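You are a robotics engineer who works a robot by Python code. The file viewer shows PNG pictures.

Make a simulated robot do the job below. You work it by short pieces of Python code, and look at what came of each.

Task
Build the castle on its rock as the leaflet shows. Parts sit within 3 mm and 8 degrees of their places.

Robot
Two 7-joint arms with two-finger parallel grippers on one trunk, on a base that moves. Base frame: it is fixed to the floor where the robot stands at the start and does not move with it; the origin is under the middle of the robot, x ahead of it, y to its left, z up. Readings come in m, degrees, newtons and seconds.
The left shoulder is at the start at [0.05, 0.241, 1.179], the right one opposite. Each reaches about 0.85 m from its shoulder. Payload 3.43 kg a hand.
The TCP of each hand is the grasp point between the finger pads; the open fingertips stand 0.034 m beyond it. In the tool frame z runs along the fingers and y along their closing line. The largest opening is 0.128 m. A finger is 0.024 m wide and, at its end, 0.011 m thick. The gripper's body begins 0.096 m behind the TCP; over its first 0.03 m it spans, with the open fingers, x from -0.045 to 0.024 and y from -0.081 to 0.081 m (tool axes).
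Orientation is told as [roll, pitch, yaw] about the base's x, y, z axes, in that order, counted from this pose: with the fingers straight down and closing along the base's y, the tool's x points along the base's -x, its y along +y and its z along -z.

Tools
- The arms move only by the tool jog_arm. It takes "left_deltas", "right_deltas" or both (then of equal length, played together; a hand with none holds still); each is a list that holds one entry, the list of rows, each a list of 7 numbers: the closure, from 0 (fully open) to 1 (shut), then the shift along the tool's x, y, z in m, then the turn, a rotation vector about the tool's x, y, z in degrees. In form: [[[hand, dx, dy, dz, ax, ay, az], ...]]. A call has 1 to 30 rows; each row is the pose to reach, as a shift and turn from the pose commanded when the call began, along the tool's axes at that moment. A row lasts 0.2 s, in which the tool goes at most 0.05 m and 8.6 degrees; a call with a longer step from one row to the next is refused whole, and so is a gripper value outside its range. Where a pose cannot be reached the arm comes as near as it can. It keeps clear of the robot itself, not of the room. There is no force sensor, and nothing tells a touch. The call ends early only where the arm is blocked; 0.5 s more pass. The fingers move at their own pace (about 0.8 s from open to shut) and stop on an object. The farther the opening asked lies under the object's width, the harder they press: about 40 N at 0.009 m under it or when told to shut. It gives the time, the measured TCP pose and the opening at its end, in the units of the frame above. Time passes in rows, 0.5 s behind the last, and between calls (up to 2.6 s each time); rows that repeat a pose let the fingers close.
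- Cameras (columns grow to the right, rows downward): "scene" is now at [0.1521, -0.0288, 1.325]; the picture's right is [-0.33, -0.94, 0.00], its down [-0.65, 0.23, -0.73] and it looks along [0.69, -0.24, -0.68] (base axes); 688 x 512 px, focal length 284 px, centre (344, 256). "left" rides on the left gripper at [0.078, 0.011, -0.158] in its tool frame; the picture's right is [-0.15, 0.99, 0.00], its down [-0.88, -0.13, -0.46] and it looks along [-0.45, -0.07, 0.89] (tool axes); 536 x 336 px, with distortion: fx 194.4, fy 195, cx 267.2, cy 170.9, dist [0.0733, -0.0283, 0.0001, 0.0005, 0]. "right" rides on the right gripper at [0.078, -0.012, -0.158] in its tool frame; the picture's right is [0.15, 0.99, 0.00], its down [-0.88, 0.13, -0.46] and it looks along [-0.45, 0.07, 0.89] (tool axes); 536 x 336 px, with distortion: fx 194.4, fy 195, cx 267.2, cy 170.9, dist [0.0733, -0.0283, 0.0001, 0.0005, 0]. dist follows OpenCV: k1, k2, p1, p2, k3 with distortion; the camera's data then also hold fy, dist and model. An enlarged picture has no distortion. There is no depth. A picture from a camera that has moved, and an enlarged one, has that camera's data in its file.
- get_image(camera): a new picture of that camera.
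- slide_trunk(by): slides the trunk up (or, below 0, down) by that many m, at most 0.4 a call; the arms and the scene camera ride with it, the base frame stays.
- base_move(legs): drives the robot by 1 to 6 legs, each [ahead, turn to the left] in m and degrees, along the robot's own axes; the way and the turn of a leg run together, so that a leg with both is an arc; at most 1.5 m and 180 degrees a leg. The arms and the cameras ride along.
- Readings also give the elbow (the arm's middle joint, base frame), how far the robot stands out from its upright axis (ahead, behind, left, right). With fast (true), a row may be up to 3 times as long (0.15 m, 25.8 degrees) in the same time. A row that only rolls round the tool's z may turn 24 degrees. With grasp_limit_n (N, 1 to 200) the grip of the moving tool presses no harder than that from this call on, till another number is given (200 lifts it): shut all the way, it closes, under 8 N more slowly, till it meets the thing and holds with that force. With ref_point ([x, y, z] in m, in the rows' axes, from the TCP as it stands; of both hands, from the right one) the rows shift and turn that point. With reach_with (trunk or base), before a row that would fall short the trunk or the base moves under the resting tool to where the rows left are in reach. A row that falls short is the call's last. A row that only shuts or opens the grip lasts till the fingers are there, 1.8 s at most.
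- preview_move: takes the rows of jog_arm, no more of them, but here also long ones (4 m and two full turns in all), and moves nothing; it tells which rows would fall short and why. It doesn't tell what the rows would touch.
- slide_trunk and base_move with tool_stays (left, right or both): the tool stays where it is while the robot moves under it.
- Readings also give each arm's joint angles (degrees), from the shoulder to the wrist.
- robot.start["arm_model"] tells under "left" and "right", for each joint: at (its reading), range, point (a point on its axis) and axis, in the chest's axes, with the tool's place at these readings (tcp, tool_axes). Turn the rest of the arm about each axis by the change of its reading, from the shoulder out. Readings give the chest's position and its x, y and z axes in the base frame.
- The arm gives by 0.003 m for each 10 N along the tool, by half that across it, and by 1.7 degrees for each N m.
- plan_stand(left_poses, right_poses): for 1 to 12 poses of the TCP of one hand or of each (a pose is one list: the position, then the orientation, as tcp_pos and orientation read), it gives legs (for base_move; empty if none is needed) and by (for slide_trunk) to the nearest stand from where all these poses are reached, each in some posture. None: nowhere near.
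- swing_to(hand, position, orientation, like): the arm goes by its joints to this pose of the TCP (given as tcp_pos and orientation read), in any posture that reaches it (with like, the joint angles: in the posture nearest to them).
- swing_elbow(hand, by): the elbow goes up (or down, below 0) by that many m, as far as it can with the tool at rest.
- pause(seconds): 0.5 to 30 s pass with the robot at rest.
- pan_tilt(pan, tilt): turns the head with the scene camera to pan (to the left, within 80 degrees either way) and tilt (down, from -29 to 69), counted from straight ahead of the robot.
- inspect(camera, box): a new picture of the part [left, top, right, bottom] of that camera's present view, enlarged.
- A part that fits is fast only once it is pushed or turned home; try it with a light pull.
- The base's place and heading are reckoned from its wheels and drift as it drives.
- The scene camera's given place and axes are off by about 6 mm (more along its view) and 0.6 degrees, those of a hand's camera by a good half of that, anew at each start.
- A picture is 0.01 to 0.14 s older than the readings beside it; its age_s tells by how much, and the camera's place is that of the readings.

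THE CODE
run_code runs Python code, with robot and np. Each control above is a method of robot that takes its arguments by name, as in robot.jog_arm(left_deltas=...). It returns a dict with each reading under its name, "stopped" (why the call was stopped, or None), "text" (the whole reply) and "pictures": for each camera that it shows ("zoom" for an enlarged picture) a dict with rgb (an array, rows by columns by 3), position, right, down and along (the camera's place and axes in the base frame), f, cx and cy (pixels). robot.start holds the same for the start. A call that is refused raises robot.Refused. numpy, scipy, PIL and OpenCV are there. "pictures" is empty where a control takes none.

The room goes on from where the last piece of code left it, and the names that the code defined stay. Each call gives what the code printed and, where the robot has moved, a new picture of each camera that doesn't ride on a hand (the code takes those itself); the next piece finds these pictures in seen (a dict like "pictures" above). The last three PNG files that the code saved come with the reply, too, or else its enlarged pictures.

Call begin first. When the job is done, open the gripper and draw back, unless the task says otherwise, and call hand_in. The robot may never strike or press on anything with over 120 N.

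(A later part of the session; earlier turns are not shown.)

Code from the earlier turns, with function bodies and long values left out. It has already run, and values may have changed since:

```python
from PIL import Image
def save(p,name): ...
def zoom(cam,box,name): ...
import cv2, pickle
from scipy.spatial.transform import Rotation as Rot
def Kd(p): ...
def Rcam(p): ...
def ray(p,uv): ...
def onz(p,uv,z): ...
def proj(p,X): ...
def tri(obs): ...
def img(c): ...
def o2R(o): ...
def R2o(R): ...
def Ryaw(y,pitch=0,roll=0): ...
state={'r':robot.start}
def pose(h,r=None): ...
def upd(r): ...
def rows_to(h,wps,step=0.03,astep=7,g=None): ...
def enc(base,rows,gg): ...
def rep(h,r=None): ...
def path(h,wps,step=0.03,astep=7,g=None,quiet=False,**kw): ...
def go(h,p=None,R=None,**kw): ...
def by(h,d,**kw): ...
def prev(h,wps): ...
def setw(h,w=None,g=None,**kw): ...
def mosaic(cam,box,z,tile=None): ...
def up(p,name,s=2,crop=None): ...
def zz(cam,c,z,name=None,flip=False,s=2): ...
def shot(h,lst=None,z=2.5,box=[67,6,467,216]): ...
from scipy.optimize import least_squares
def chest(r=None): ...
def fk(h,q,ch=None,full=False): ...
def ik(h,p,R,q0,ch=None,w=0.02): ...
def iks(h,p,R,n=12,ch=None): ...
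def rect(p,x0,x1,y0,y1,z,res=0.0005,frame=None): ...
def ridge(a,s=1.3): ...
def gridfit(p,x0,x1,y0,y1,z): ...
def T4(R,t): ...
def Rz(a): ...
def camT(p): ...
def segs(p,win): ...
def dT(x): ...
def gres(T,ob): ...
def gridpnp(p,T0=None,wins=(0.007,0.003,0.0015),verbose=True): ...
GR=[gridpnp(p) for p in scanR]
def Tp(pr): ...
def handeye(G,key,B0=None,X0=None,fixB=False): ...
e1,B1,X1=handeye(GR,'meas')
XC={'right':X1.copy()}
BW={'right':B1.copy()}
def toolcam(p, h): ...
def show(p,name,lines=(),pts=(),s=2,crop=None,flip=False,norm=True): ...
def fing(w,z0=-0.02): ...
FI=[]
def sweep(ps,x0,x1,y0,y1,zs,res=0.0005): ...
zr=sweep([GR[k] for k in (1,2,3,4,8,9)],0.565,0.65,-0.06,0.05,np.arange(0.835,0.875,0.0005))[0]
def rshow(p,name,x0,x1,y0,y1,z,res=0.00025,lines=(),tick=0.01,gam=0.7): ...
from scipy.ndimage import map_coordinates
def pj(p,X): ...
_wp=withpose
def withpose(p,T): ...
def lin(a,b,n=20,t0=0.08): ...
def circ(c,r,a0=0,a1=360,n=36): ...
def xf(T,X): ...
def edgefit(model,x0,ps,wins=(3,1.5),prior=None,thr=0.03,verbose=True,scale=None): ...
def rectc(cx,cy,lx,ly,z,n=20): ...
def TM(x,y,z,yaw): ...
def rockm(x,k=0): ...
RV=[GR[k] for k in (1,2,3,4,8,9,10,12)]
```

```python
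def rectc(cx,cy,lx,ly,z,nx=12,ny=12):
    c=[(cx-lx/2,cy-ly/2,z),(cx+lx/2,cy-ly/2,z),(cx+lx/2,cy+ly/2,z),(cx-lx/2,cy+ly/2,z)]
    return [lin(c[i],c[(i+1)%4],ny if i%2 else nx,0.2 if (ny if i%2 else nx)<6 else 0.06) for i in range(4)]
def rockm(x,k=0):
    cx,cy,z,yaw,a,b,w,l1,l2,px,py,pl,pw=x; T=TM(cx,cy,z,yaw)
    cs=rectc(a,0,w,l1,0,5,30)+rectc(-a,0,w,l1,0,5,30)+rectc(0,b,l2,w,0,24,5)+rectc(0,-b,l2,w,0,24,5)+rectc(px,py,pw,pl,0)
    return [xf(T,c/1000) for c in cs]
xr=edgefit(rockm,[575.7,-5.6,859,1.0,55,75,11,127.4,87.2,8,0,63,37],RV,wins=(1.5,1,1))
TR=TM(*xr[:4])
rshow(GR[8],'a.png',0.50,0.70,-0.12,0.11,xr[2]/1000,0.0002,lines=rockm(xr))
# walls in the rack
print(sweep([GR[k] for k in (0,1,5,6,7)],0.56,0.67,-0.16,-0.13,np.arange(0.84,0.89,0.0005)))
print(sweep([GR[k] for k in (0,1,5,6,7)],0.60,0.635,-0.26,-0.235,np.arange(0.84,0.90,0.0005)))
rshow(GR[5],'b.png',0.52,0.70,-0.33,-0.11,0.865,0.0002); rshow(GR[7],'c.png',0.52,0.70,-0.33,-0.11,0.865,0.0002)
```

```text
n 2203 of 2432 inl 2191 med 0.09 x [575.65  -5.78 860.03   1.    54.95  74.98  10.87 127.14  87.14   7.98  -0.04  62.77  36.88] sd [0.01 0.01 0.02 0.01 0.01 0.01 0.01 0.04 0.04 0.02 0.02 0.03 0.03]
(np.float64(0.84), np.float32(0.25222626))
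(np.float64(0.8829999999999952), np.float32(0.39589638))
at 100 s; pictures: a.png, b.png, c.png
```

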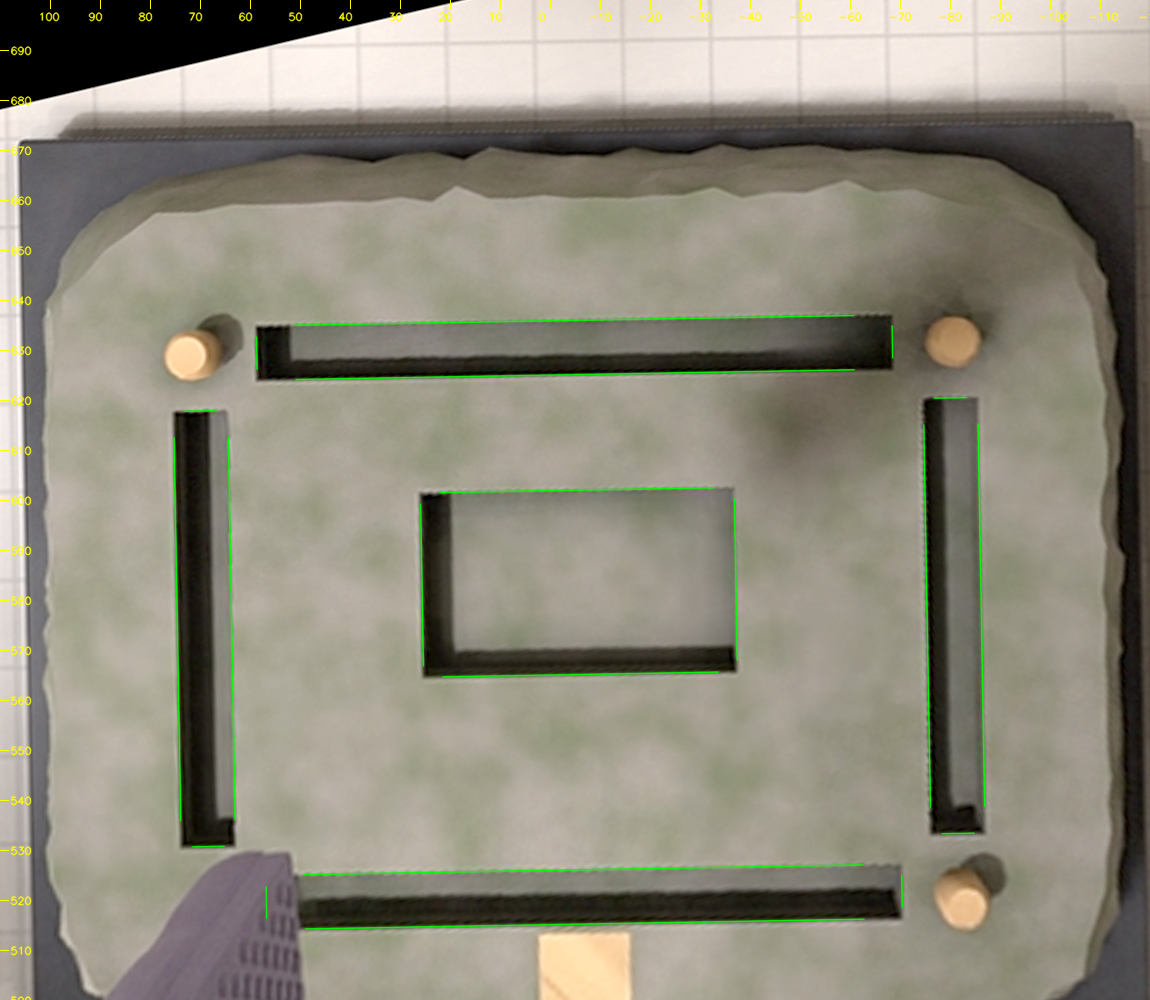

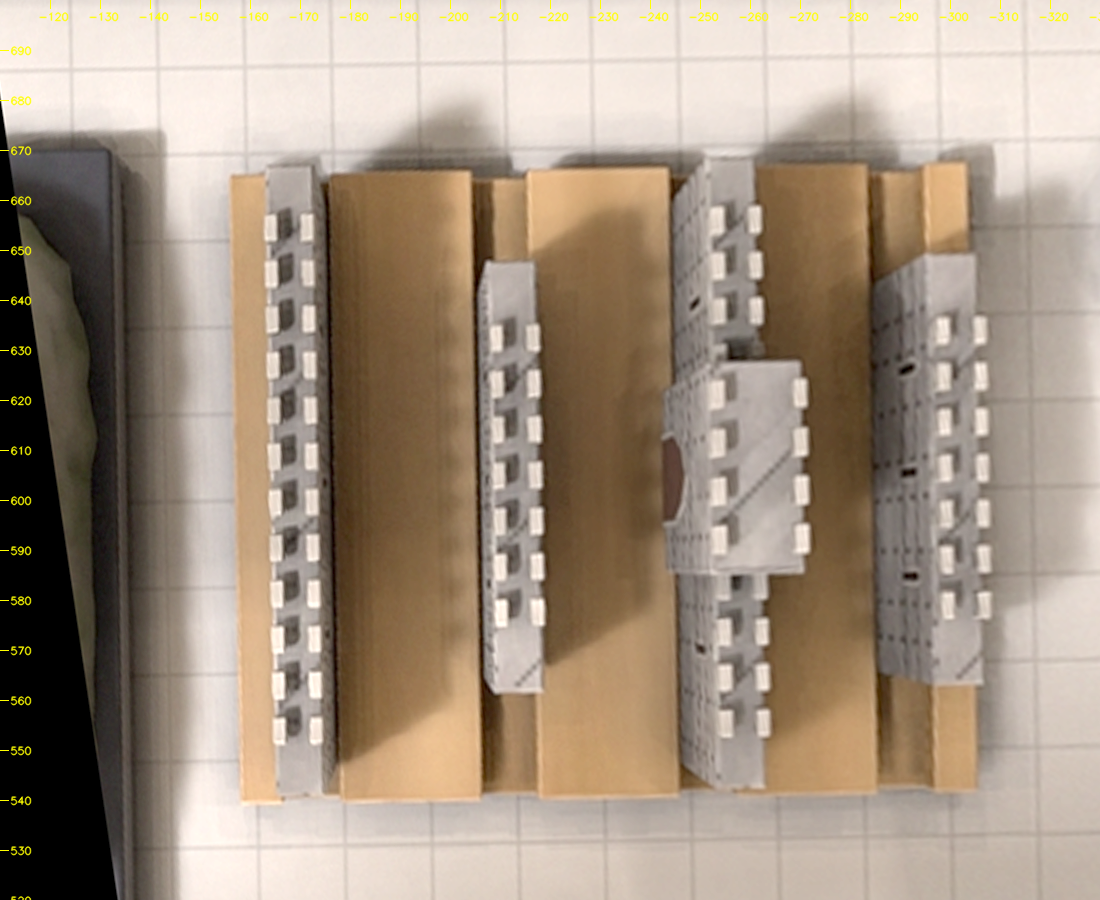

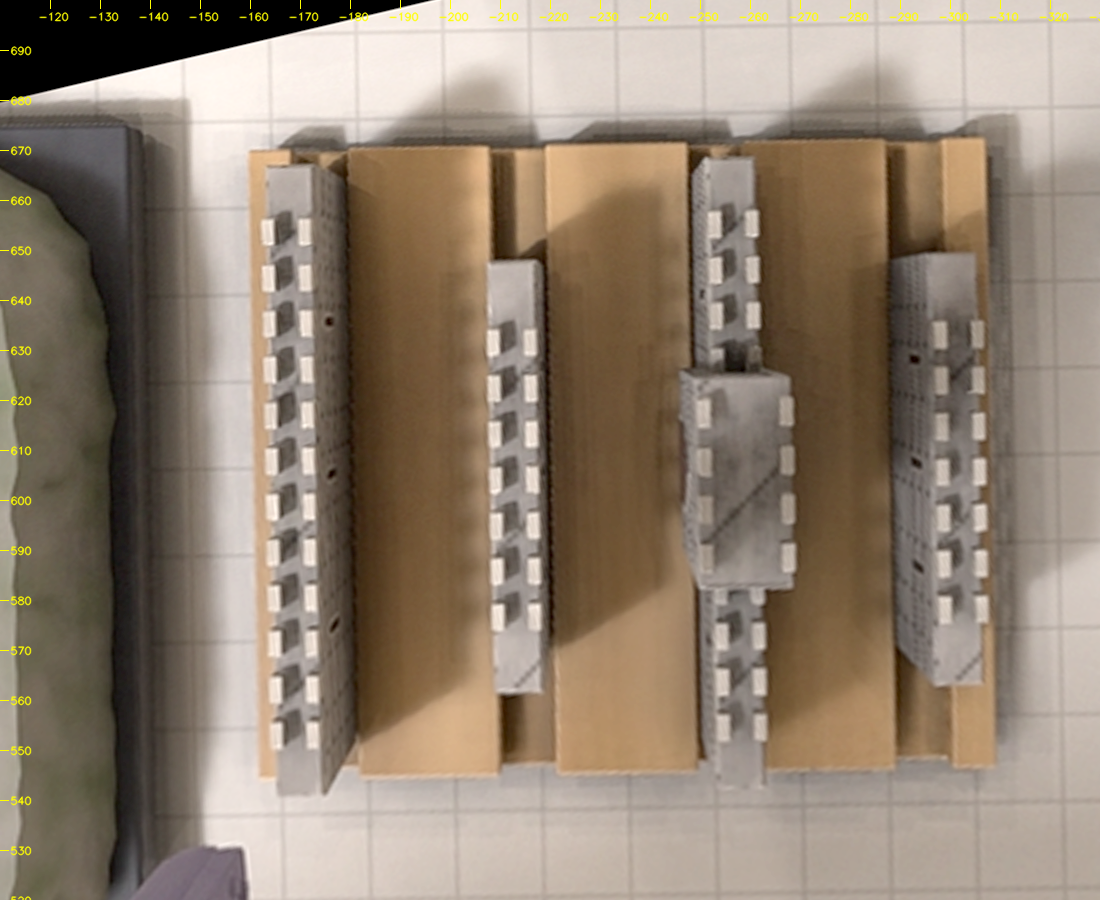

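```python
for z in (0.872,):
    A=[rshow(GR[k],None,0.63,0.73,-0.61,-0.50,z,0.0002) for k in (0,15,16)]
    Image.fromarray(np.hstack(A)).save('a.png')
show(GR[16],'b.png',crop=(480,290,620,450),s=6)
show(GR[0],'c.png',crop=(0,260,320,400),s=4)
```

```text
at 100 s; pictures: a.png, b.png, c.png
```

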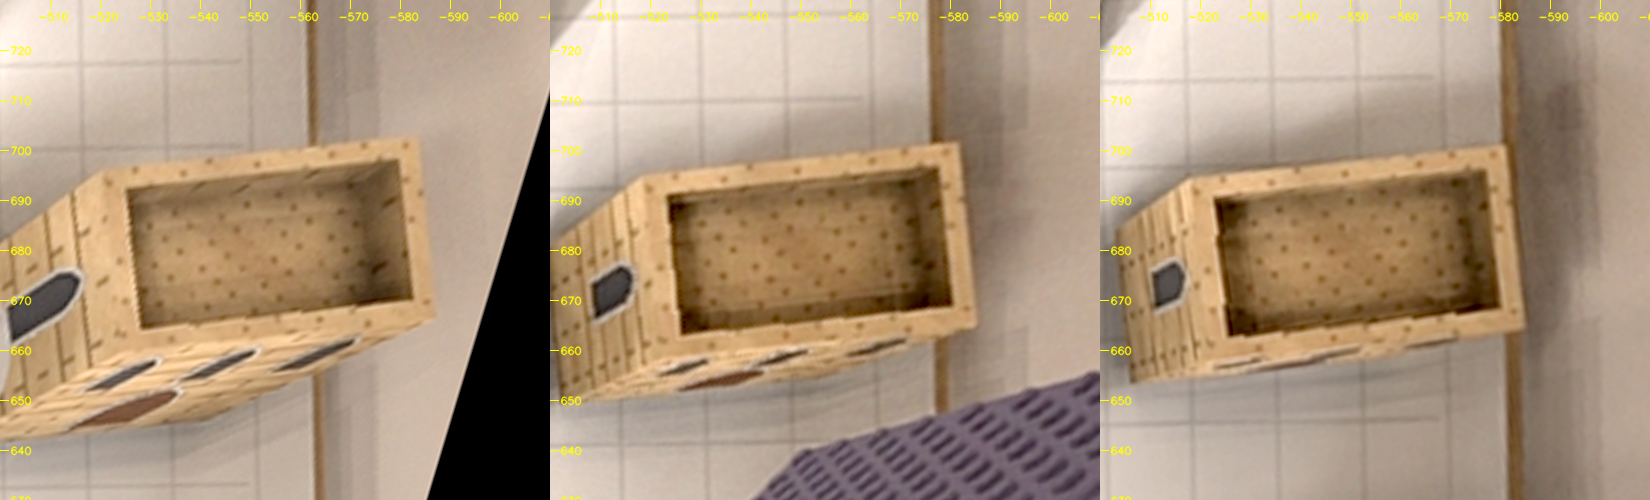

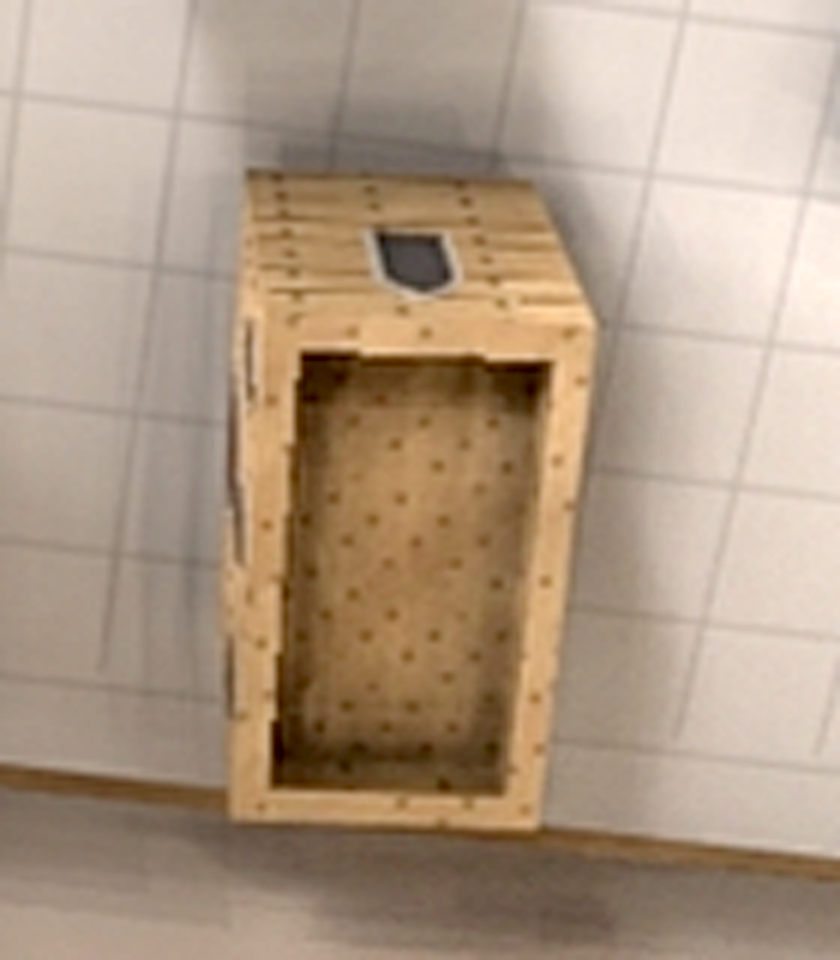

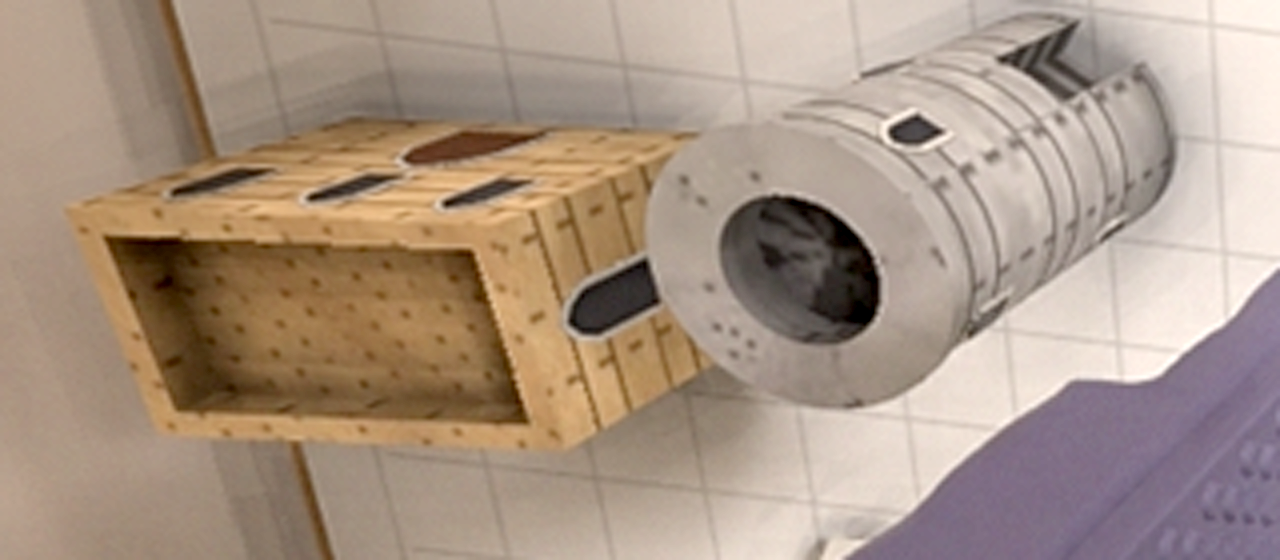

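```python
def boxedges(T,lx,ly,z0,z1,cam,n=12,bottom=True,sil=True,top=True,margin=0.03):
    """visible edges of an upright box (mm) seen from cam (world m); fixed list chosen by cam"""
    c=xf(np.linalg.inv(T),np.array(cam))*1000
    V=[(-lx/2,-ly/2),(lx/2,-ly/2),(lx/2,ly/2),(-lx/2,ly/2)]
    vis=[c[1]<-ly/2,c[0]>lx/2,c[1]>ly/2,c[0]<-lx/2]
    return V,vis
def boxcurves(T,lx,ly,z0,z1,vis,n=12,bottom=True,sil=True,top=True):
    V=[(-lx/2,-ly/2),(lx/2,-ly/2),(lx/2,ly/2),(-lx/2,ly/2)]; cs=[]
    for i in range(4):
        a,b=V[i],V[(i+1)%4]
        if top and not vis[i]: cs.append(lin((*a,z1),(*b,z1),n))
        if bottom and vis[i]: cs.append(lin((*a,z0),(*b,z0),n))
        if sil and vis[i]!=vis[i-1]: cs.append(lin((*a,z0),(*a,z1),n))
    return [xf(T,c/1000) for c in cs]
KV=[GR[k] for k in (0,14,15,16)]
x0=[679,-548,6,55,36,62,28,54]
visK=[boxedges(TM(679,-548,820,6),36,62,0,55,p['position'])[1] for p in KV]
def keepm(x,k):
    T=TM(x[0],x[1],820,x[2])
    return boxcurves(T,x[4],x[5],0,x[3],visK[k])+[xf(T,c/1000) for c in rectc(0,0,x[6],x[7],x[3])]
xk=edgefit(keepm,x0,KV,wins=(4,2,1))
def crop_on(p,X,r):
    u=pj(p,np.atleast_2d(np.array(X,float)))[0]; return (u[0]-r,u[1]-r,u[0]+r,u[1]+r)
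def panel(ims,name):
    H=max(a.shape[0] for a in ims); Image.fromarray(np.hstack([np.pad(a,((0,H-a.shape[0]),(0,4),(0,0))) for a in ims])).save(name)
panel([show(p,None,keepm(xk,k),crop=crop_on(p,[0.679,-0.548,0.85],80),s=3) for k,p in enumerate(KV)],'a.png')
A=[rshow(GR[k],None,0.51,0.70,-0.61,-0.42,0.905,0.0003) for k in (14,15,16)]; panel(A,'b.png')
```

```text
n 369 of 480 inl 309 med 0.18 x [ 678.45 -546.82    6.12   57.69   35.67   57.97   27.78   58.03] sd [0.05 0.09 0.08 0.14 0.08 0.11 0.07 0.1 ]
at 100 s; pictures: a.png, b.png
```

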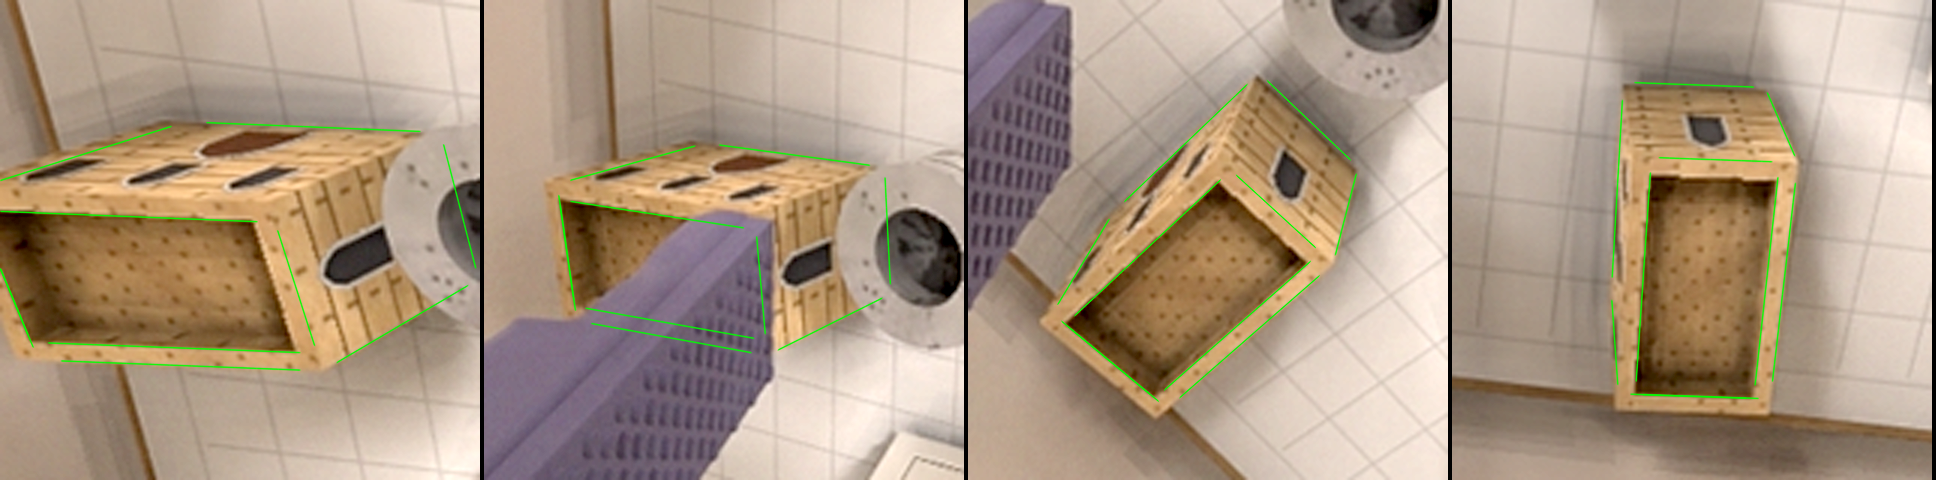

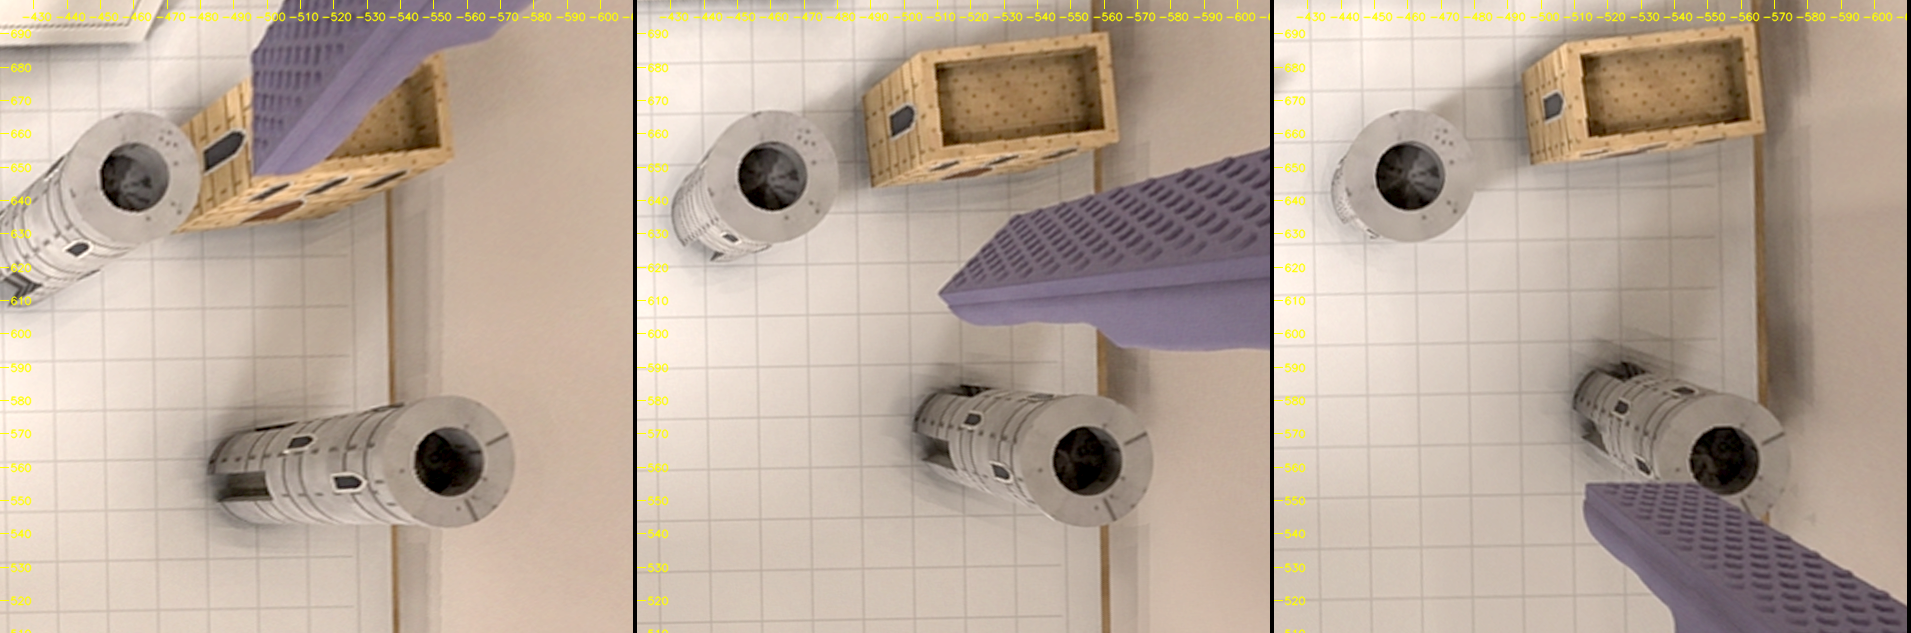

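```python
xk=edgefit(keepm,[678.4,-546.8,6.1,57.7,35.7,62,27.8,54],KV,wins=(1.5,1))
Sx=zz('scene',(520,440),4,'a.png',s=1.5)
Sy=zz('scene',(535,200),6,'b.png',s=1.5)
show(GR[16],'c.png',crop=(760,380,1000,525),s=4)
```

```text
n 255 of 480 inl 216 med 0.19 x [ 678.61 -548.      6.1    57.37   35.79   60.1    27.8    55.96] sd [0.07 0.17 0.1  0.2  0.09 0.25 0.07 0.22]
at 100 s; pictures: a.png, b.png, c.png
```

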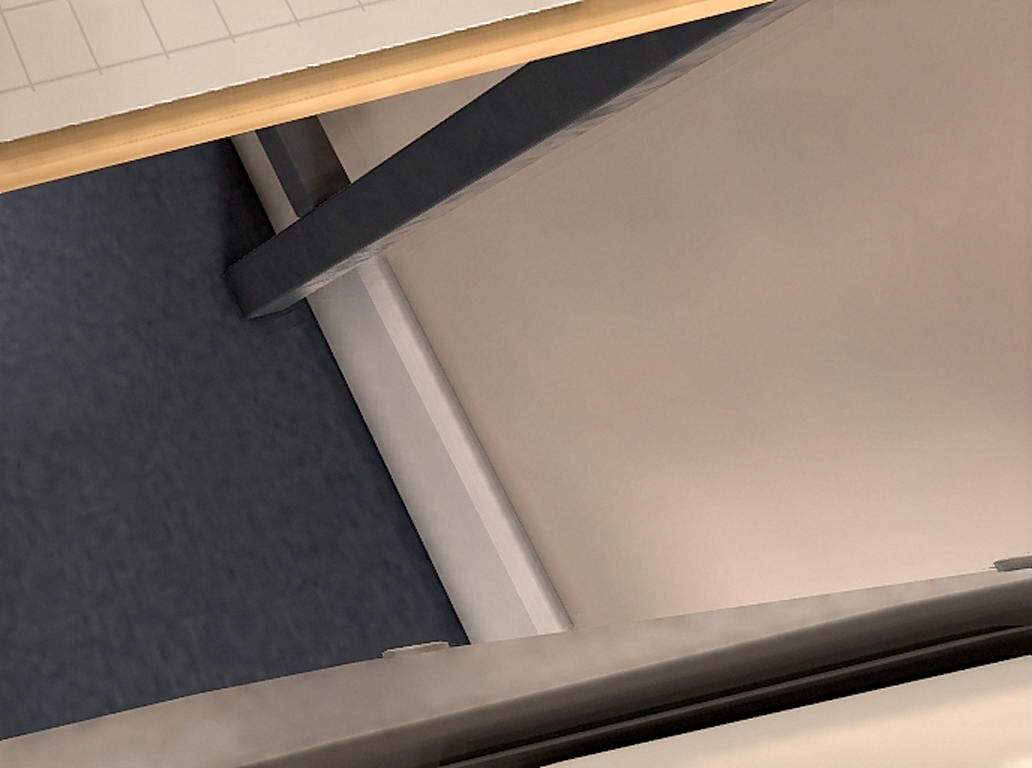

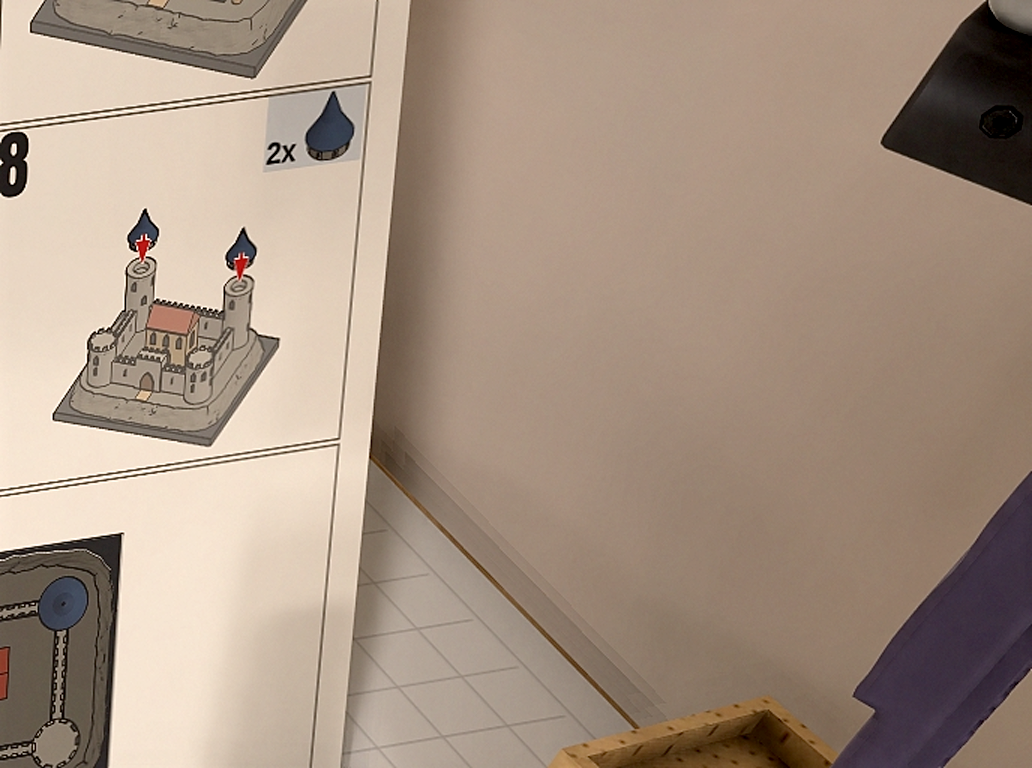

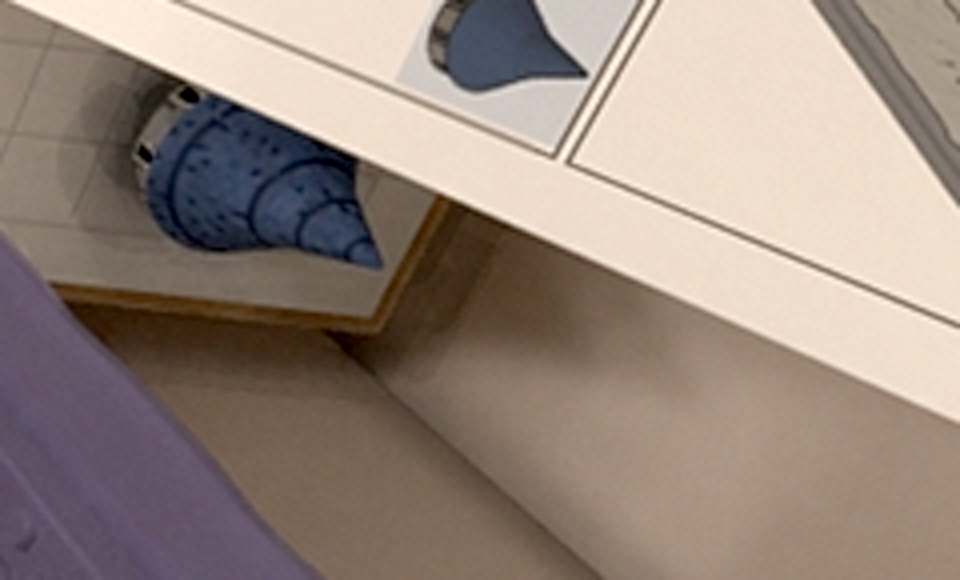

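```python
for uv in [(308,300),(468,642),(232,142)]: print('skirt foot',onz(Sx,np.array(uv)/1.5,0.0))
for uv in [(388,258),(571,625)]: print('skirt top',onz(Sx,np.array(uv)/1.5,0.08),onz(Sx,np.array(uv)/1.5,0.10))
print('table corner',onz(GR[16],(760+380/4,380+333/4),0.82))
Sn=zz('scene',(560,55),5,'b.png',s=1)
o1,v1=ray(GR[16],(760+600/4,380+578/4)); o1b,v1b=ray(GR[16],(760+345/4,380+345/4)); print(o1,v1[1]/v1[0],v1b[1]/v1b[0])
panel([show(p,None,keepm(xk,k),crop=crop_on(p,[0.679,-0.548,0.85],80),s=3) for k,p in enumerate(KV)],'a.png')
print(state['r']['stands out'],state['r']['right_elbow'])
```

```text
skirt foot [ 0.4971 -0.6293  0.    ]
skirt foot [ 0.3122 -0.6321  0.    ]
skirt foot [ 0.5983 -0.6263  0.    ]
skirt top [ 0.5004 -0.655   0.08  ] [ 0.4979 -0.6448  0.1   ]
skirt top [ 0.3104 -0.6571  0.08  ] [ 0.311  -0.6468  0.1   ]
table corner [ 0.9685 -0.6068  0.82  ]
[ 0.6281 -0.4208  1.1789] -0.5730627077690318 -0.568444978034209
[0.436, 0.28, 0.574, 0.608] [0.2919, -0.5485, 1.2007]
at 100 s; pictures: b.png, a.png
```

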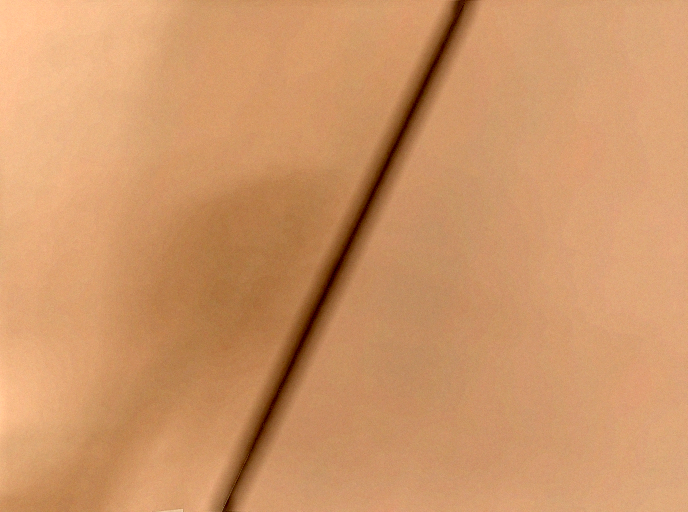

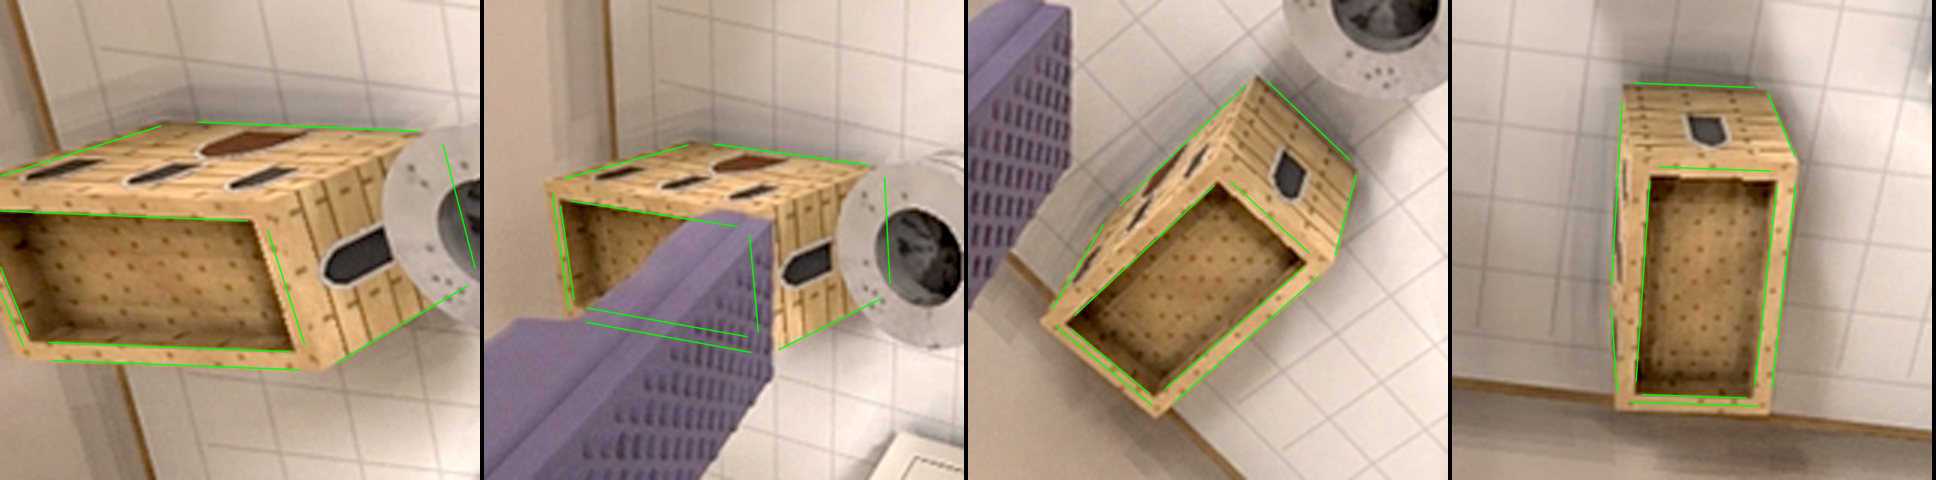

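```python
xk=edgefit(keepm,[678.6,-549.5,6.1,57.7,35.8,62,27.8,54],KV,wins=(2,1))
def Wcmd(h,T):
    Tb=np.linalg.inv(BW[h])@T; return Tb[:3,3].copy(),Tb[:3,:3].copy()
def goW(h,p,R,**kw): return go(h,*Wcmd(h,T4(R,p)),**kw)
def st(h): 
    r=state['r']; print('q',r[h+'_joint angles'],'elbow',r[h+'_elbow'],'out',r['stands out'])
def locate(h,z=2.5,box=[67,6,467,216],verbose=True,wait=True,wins=(0.004,0.0015)):
    if wait: upd(robot.pause(seconds=0.5))
    m=mosaic(h,box,z); m['w']=state['r'][h+'_width']
    g=gridpnp(m,BW[h]@Tp(m['meas'])@XC[h],wins=wins,verbose=verbose)
    g['tool']=camT(g)@np.linalg.inv(XC[h]); 
    if verbose: print('tool W',g['tool'][:3,3]*1000,R2o(g['tool'][:3,:3]))
    return g
r=upd(robot.swing_elbow(hand='right',by=0.10)); st('right'); rep('right')
setw('right',0.058)
goW('right',(0.675,-0.50,0.99),Ryaw(-83.9,-10)); st('right')
g=locate('right'); show(g,'a.png',keepm(xk,3),s=1.5)
```

```text
n 400 of 480 inl 368 med 0.17 x [ 678.69 -549.16    5.92   57.44   35.89   62.1    27.81   53.82] sd [0.04 0.07 0.08 0.11 0.07 0.1  0.07 0.07]
q [151.6, 79.4, -142.6, 112.8, -78.2, 94.3, -91.4] elbow [0.2895, -0.5459, 1.2298] out [0.436, 0.28, 0.574, 0.609]
right t=101.2 pos=[ 0.5595 -0.4201  1.0199] ori=[-0.1, -0.1, -60.0] w=0.0151 err_mm=[-0.5 -0.1 -0.1] aerr=[-0.1  0.  -0. ] stop=None
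right t=102.0 pos=[ 0.5597 -0.4201  1.0199] ori=[-0.1, -0.1, -60.0] w=0.0586 err_mm=[-0.3 -0.1 -0.1] aerr=[-0.1  0.  -0. ] stop=None
right t=103.6 pos=[ 0.6712 -0.5006  0.9913] ori=[0.1, -9.8, -83.9] w=0.0586 err_mm=[-1.4  0.8 -0.9] aerr=[ 0.2 -0.1  0.1] stop=None
q [121.9, 65.1, -126.0, 85.1, -86.3, 86.0, -80.5] elbow [0.3711, -0.5174, 1.2486] out [0.544, 0.28, 0.575, 0.579]
n=195 inl=194 rms=0.023 shift=[-1.4 -0.6  0.8] rot=[ 0.07 -0.06  0.05] sd=[0.02 0.04 0.01]
tool W [ 672.3477 -499.5124  989.8609] [  0.2716  -9.8296 -83.8021]
at 104 s; pictures: scene, a.png
```

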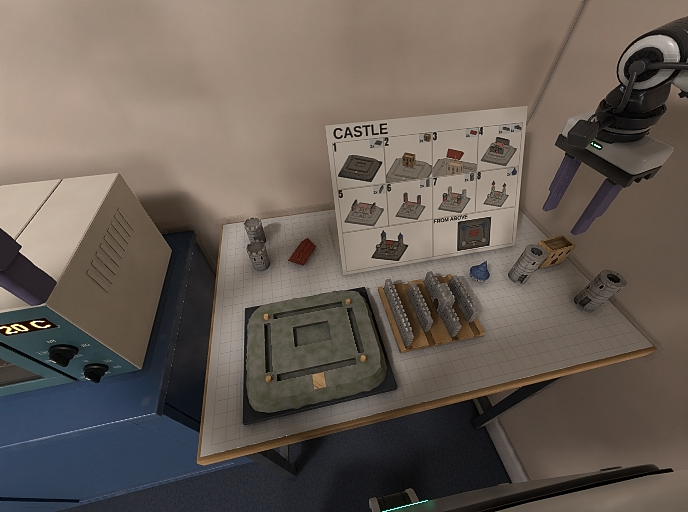

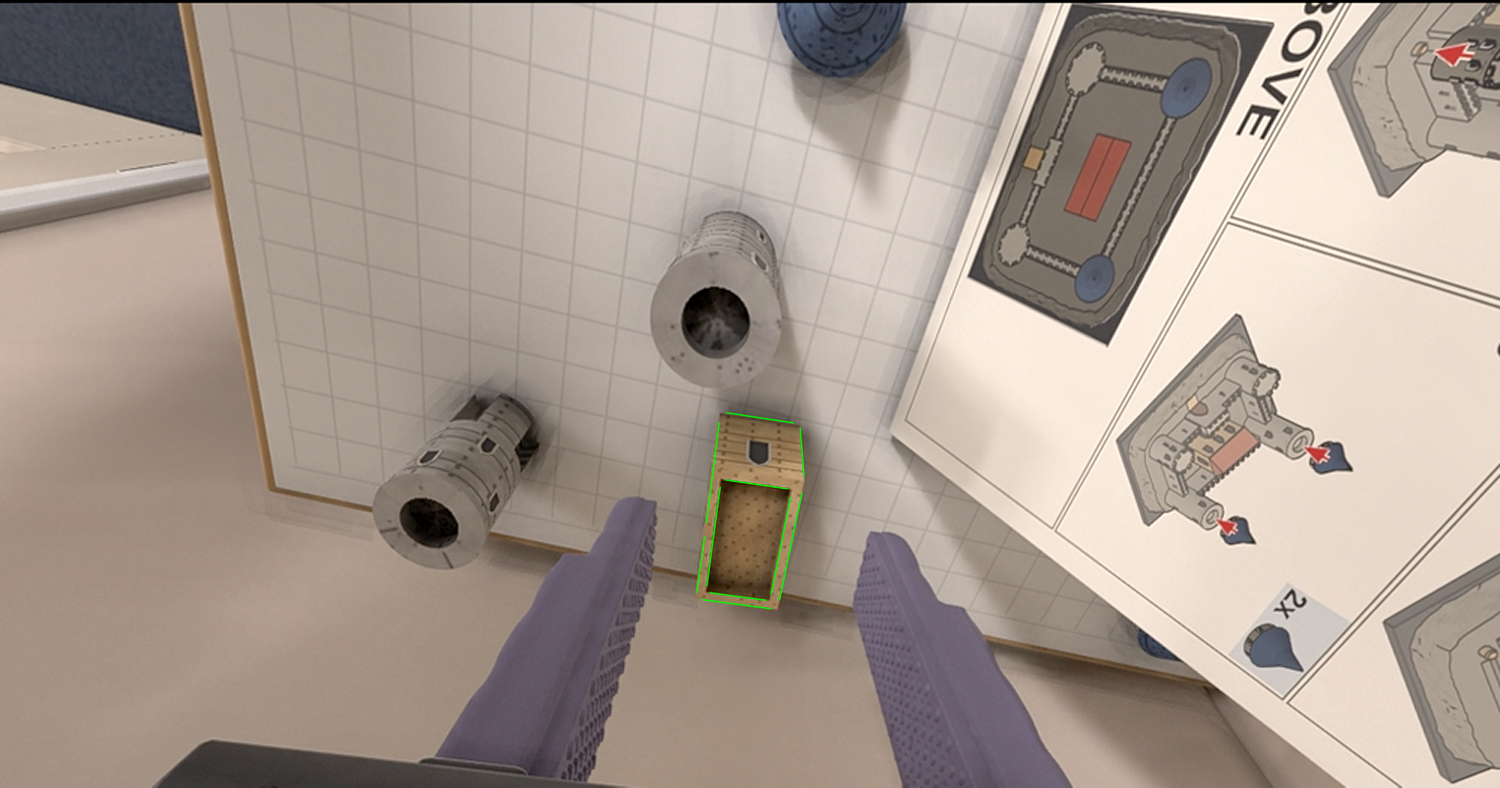

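```python
def rel(h,g,T):
    """command that brings the tool to T (W), judged from the located picture g"""
    Tn=Tp(g['cmd'])@np.linalg.inv(g['tool'])@T; return Tn[:3,3].copy(),Tn[:3,:3].copy()
def goG(h,g,T,**kw): return go(h,*rel(h,g,T),**kw)
def toolT(P,R,zt):
    return T4(R,np.array(P,float)-R[:,2]*zt)
def up_(T,dz,dx=0,dy=0):
    T=T.copy(); T[:3,3]+=[dx,dy,dz]; return T
def terr(g,T):
    e=(g['tool'][:3,3]-T[:3,3])*1000; a=np.degrees(Rot.from_matrix(g['tool'][:3,:3]@T[:3,:3].T).as_rotvec()); print('tool err mm',np.round(e,2),'deg',np.round(a,2)); return e,a
Tg=toolT([xk[0]/1000,xk[1]/1000,0.864],Ryaw(-90+xk[2],-10),0.022)
goG('right',g,up_(Tg,0.04)); st('right')
g=locate('right'); terr(g,up_(Tg,0.04))
goG('right',g,Tg,step=0.01); st('right')
g=locate('right'); terr(g,Tg); show(g,'a.png',keepm(xk,3),s=1.5)
```

```text
right t=105.2 pos=[ 0.6762 -0.5462  0.9276] ori=[-0.4, -10.2, -84.3] w=0.0586 err_mm=[-1.9  1.3 -0.5] aerr=[-0.   0.1 -0.1] stop=None
q [110.5, 65.4, -123.6, 76.1, -88.4, 78.6, -87.2] elbow [0.3789, -0.5181, 1.2219] out [0.552, 0.28, 0.574, 0.579]
n=159 inl=159 rms=0.023 shift=[ 0.2 -1.5  0.5] rot=[ 0.13 -0.04  0.11] sd=[0.02 0.03 0.01]
tool W [ 679.2438 -545.6934  925.9937] [ -0.3498 -10.1683 -84.1314]
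tool err mm [ 0.94 -0.34  0.33] deg [-0.2   0.33 -0.11]
right t=107.2 pos=[ 0.6764 -0.5461  0.8876] ori=[0.0, -10.4, -84.3] w=0.0586 err_mm=[-0.8  1.  -0.2] aerr=[-0.4  0.  -0.1] stop=None
q [105.3, 65.0, -124.0, 76.0, -89.3, 72.8, -85.7] elbow [0.3829, -0.5181, 1.2042] out [0.551, 0.28, 0.574, 0.579]
n=143 inl=143 rms=0.024 shift=[-0.   0.   0.4] rot=[-0.   -0.09 -0.01] sd=[0.01 0.02 0.01]
tool W [ 679.1412 -544.6842  886.1229] [  0.089  -10.3016 -84.2582]
tool err mm [0.84 0.67 0.46] deg [-0.29 -0.12 -0.16]
at 108 s; pictures: scene, a.png
```

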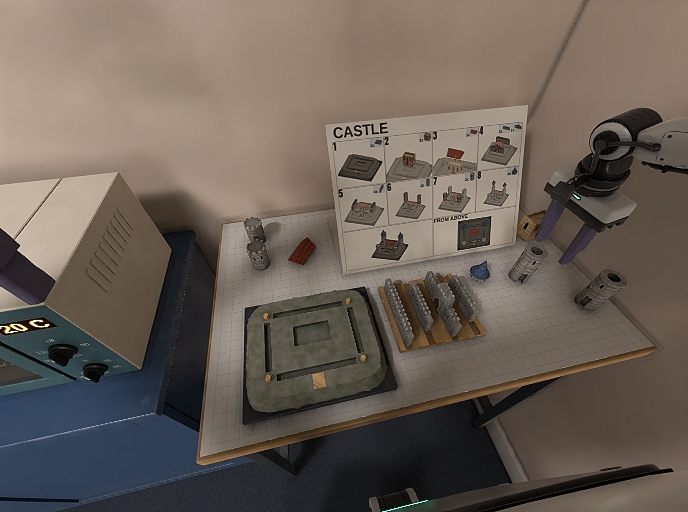

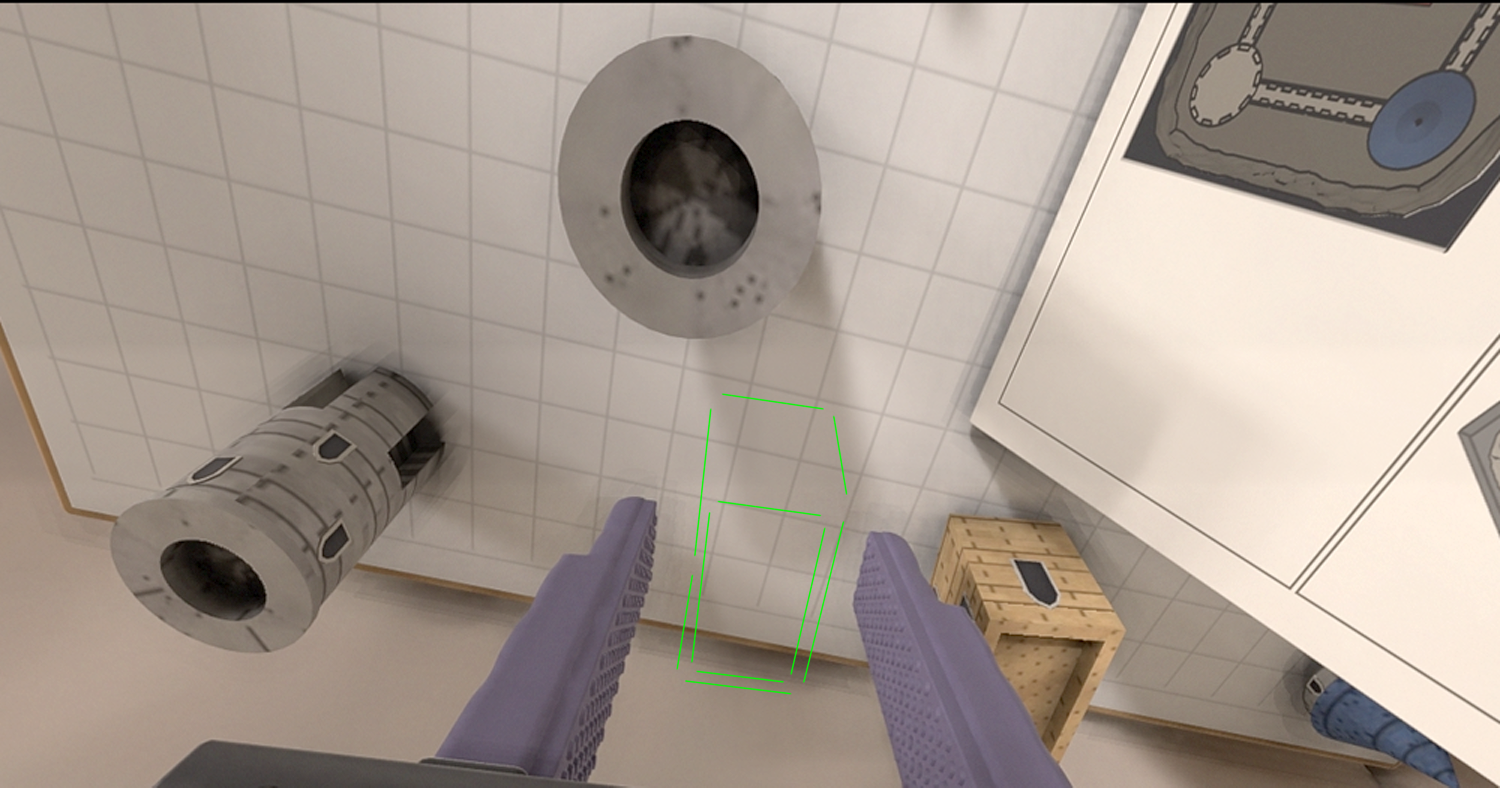

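```python
import os,glob
fs=sorted(glob.glob('*zoom*.png'),key=os.path.getmtime); print(len(fs),fs[-10:])
ims=[np.array(Image.open(f).convert('RGB')) for f in fs[-8:-4]]
Image.fromarray(np.vstack([np.hstack(ims[:2]),np.hstack(ims[2:])])).save('a.png')
print(state['r']['text'])
zz('scene',(555,240),4,'b.png',s=1.5)
```

```text
0 []
Traceback (most recent call last):
  File "code42", line 5, in <module>
    Image.fromarray(np.vstack([np.hstack(ims[:2]),np.hstack(ims[2:])])).save('a.png')
                               ~~~~~~~~~^^^^^^^^^
ValueError: need at least one array to concatenate
at 108 s; pictures: none, as the robot has not moved
```

```python
print(state['r']['text'])
zz('scene',(555,240),4,'b.png',s=1.5)
Gk0=g
pk=zz('right',(345,175),4); pk=withpose(pk,camT(g)); show(pk,'a.png',s=2)
rshow(g,'c.png',0.70,0.82,-0.63,-0.52,0.8775,0.0002)
```

```text
clock: 107.7
left_tcp_pos: [0.5336, 0.2777, 1.1493]
left_orientation: [-0.1, -0.2, -0.1]
left_width: 0.1281
left_joint angles: [137.2, 62.9, -103.4, 116.9, -57.9, 105.9, -123.5]
left_elbow: [0.3604, 0.5072, 1.2911]
right_tcp_pos: [0.6765, -0.5461, 0.8879]
right_orientation: [0.0, -10.3, -84.3]
right_width: 0.0586
right_joint angles: [105.4, 65.1, -124.0, 76.0, -89.3, 72.8, -85.7]
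right_elbow: [0.3829, -0.5181, 1.2042]
trunk travel left (down, up): [-0.351, 0.05]
robot x, y, heading: [0.1937, -0.0039, -0.7]
stands out: [0.551, 0.28, 0.574, 0.579]
chest position: [0.1947, -0.0015, 1.1792]
chest axes: [[1.0, -0.0087, 0.0], [0.0087, 1.0, 0.0], [0.0, 0.0, 1.0]]
head pan, tilt: [-10.0, 48.0]
at 108 s; pictures: b.png, a.png, c.png
```

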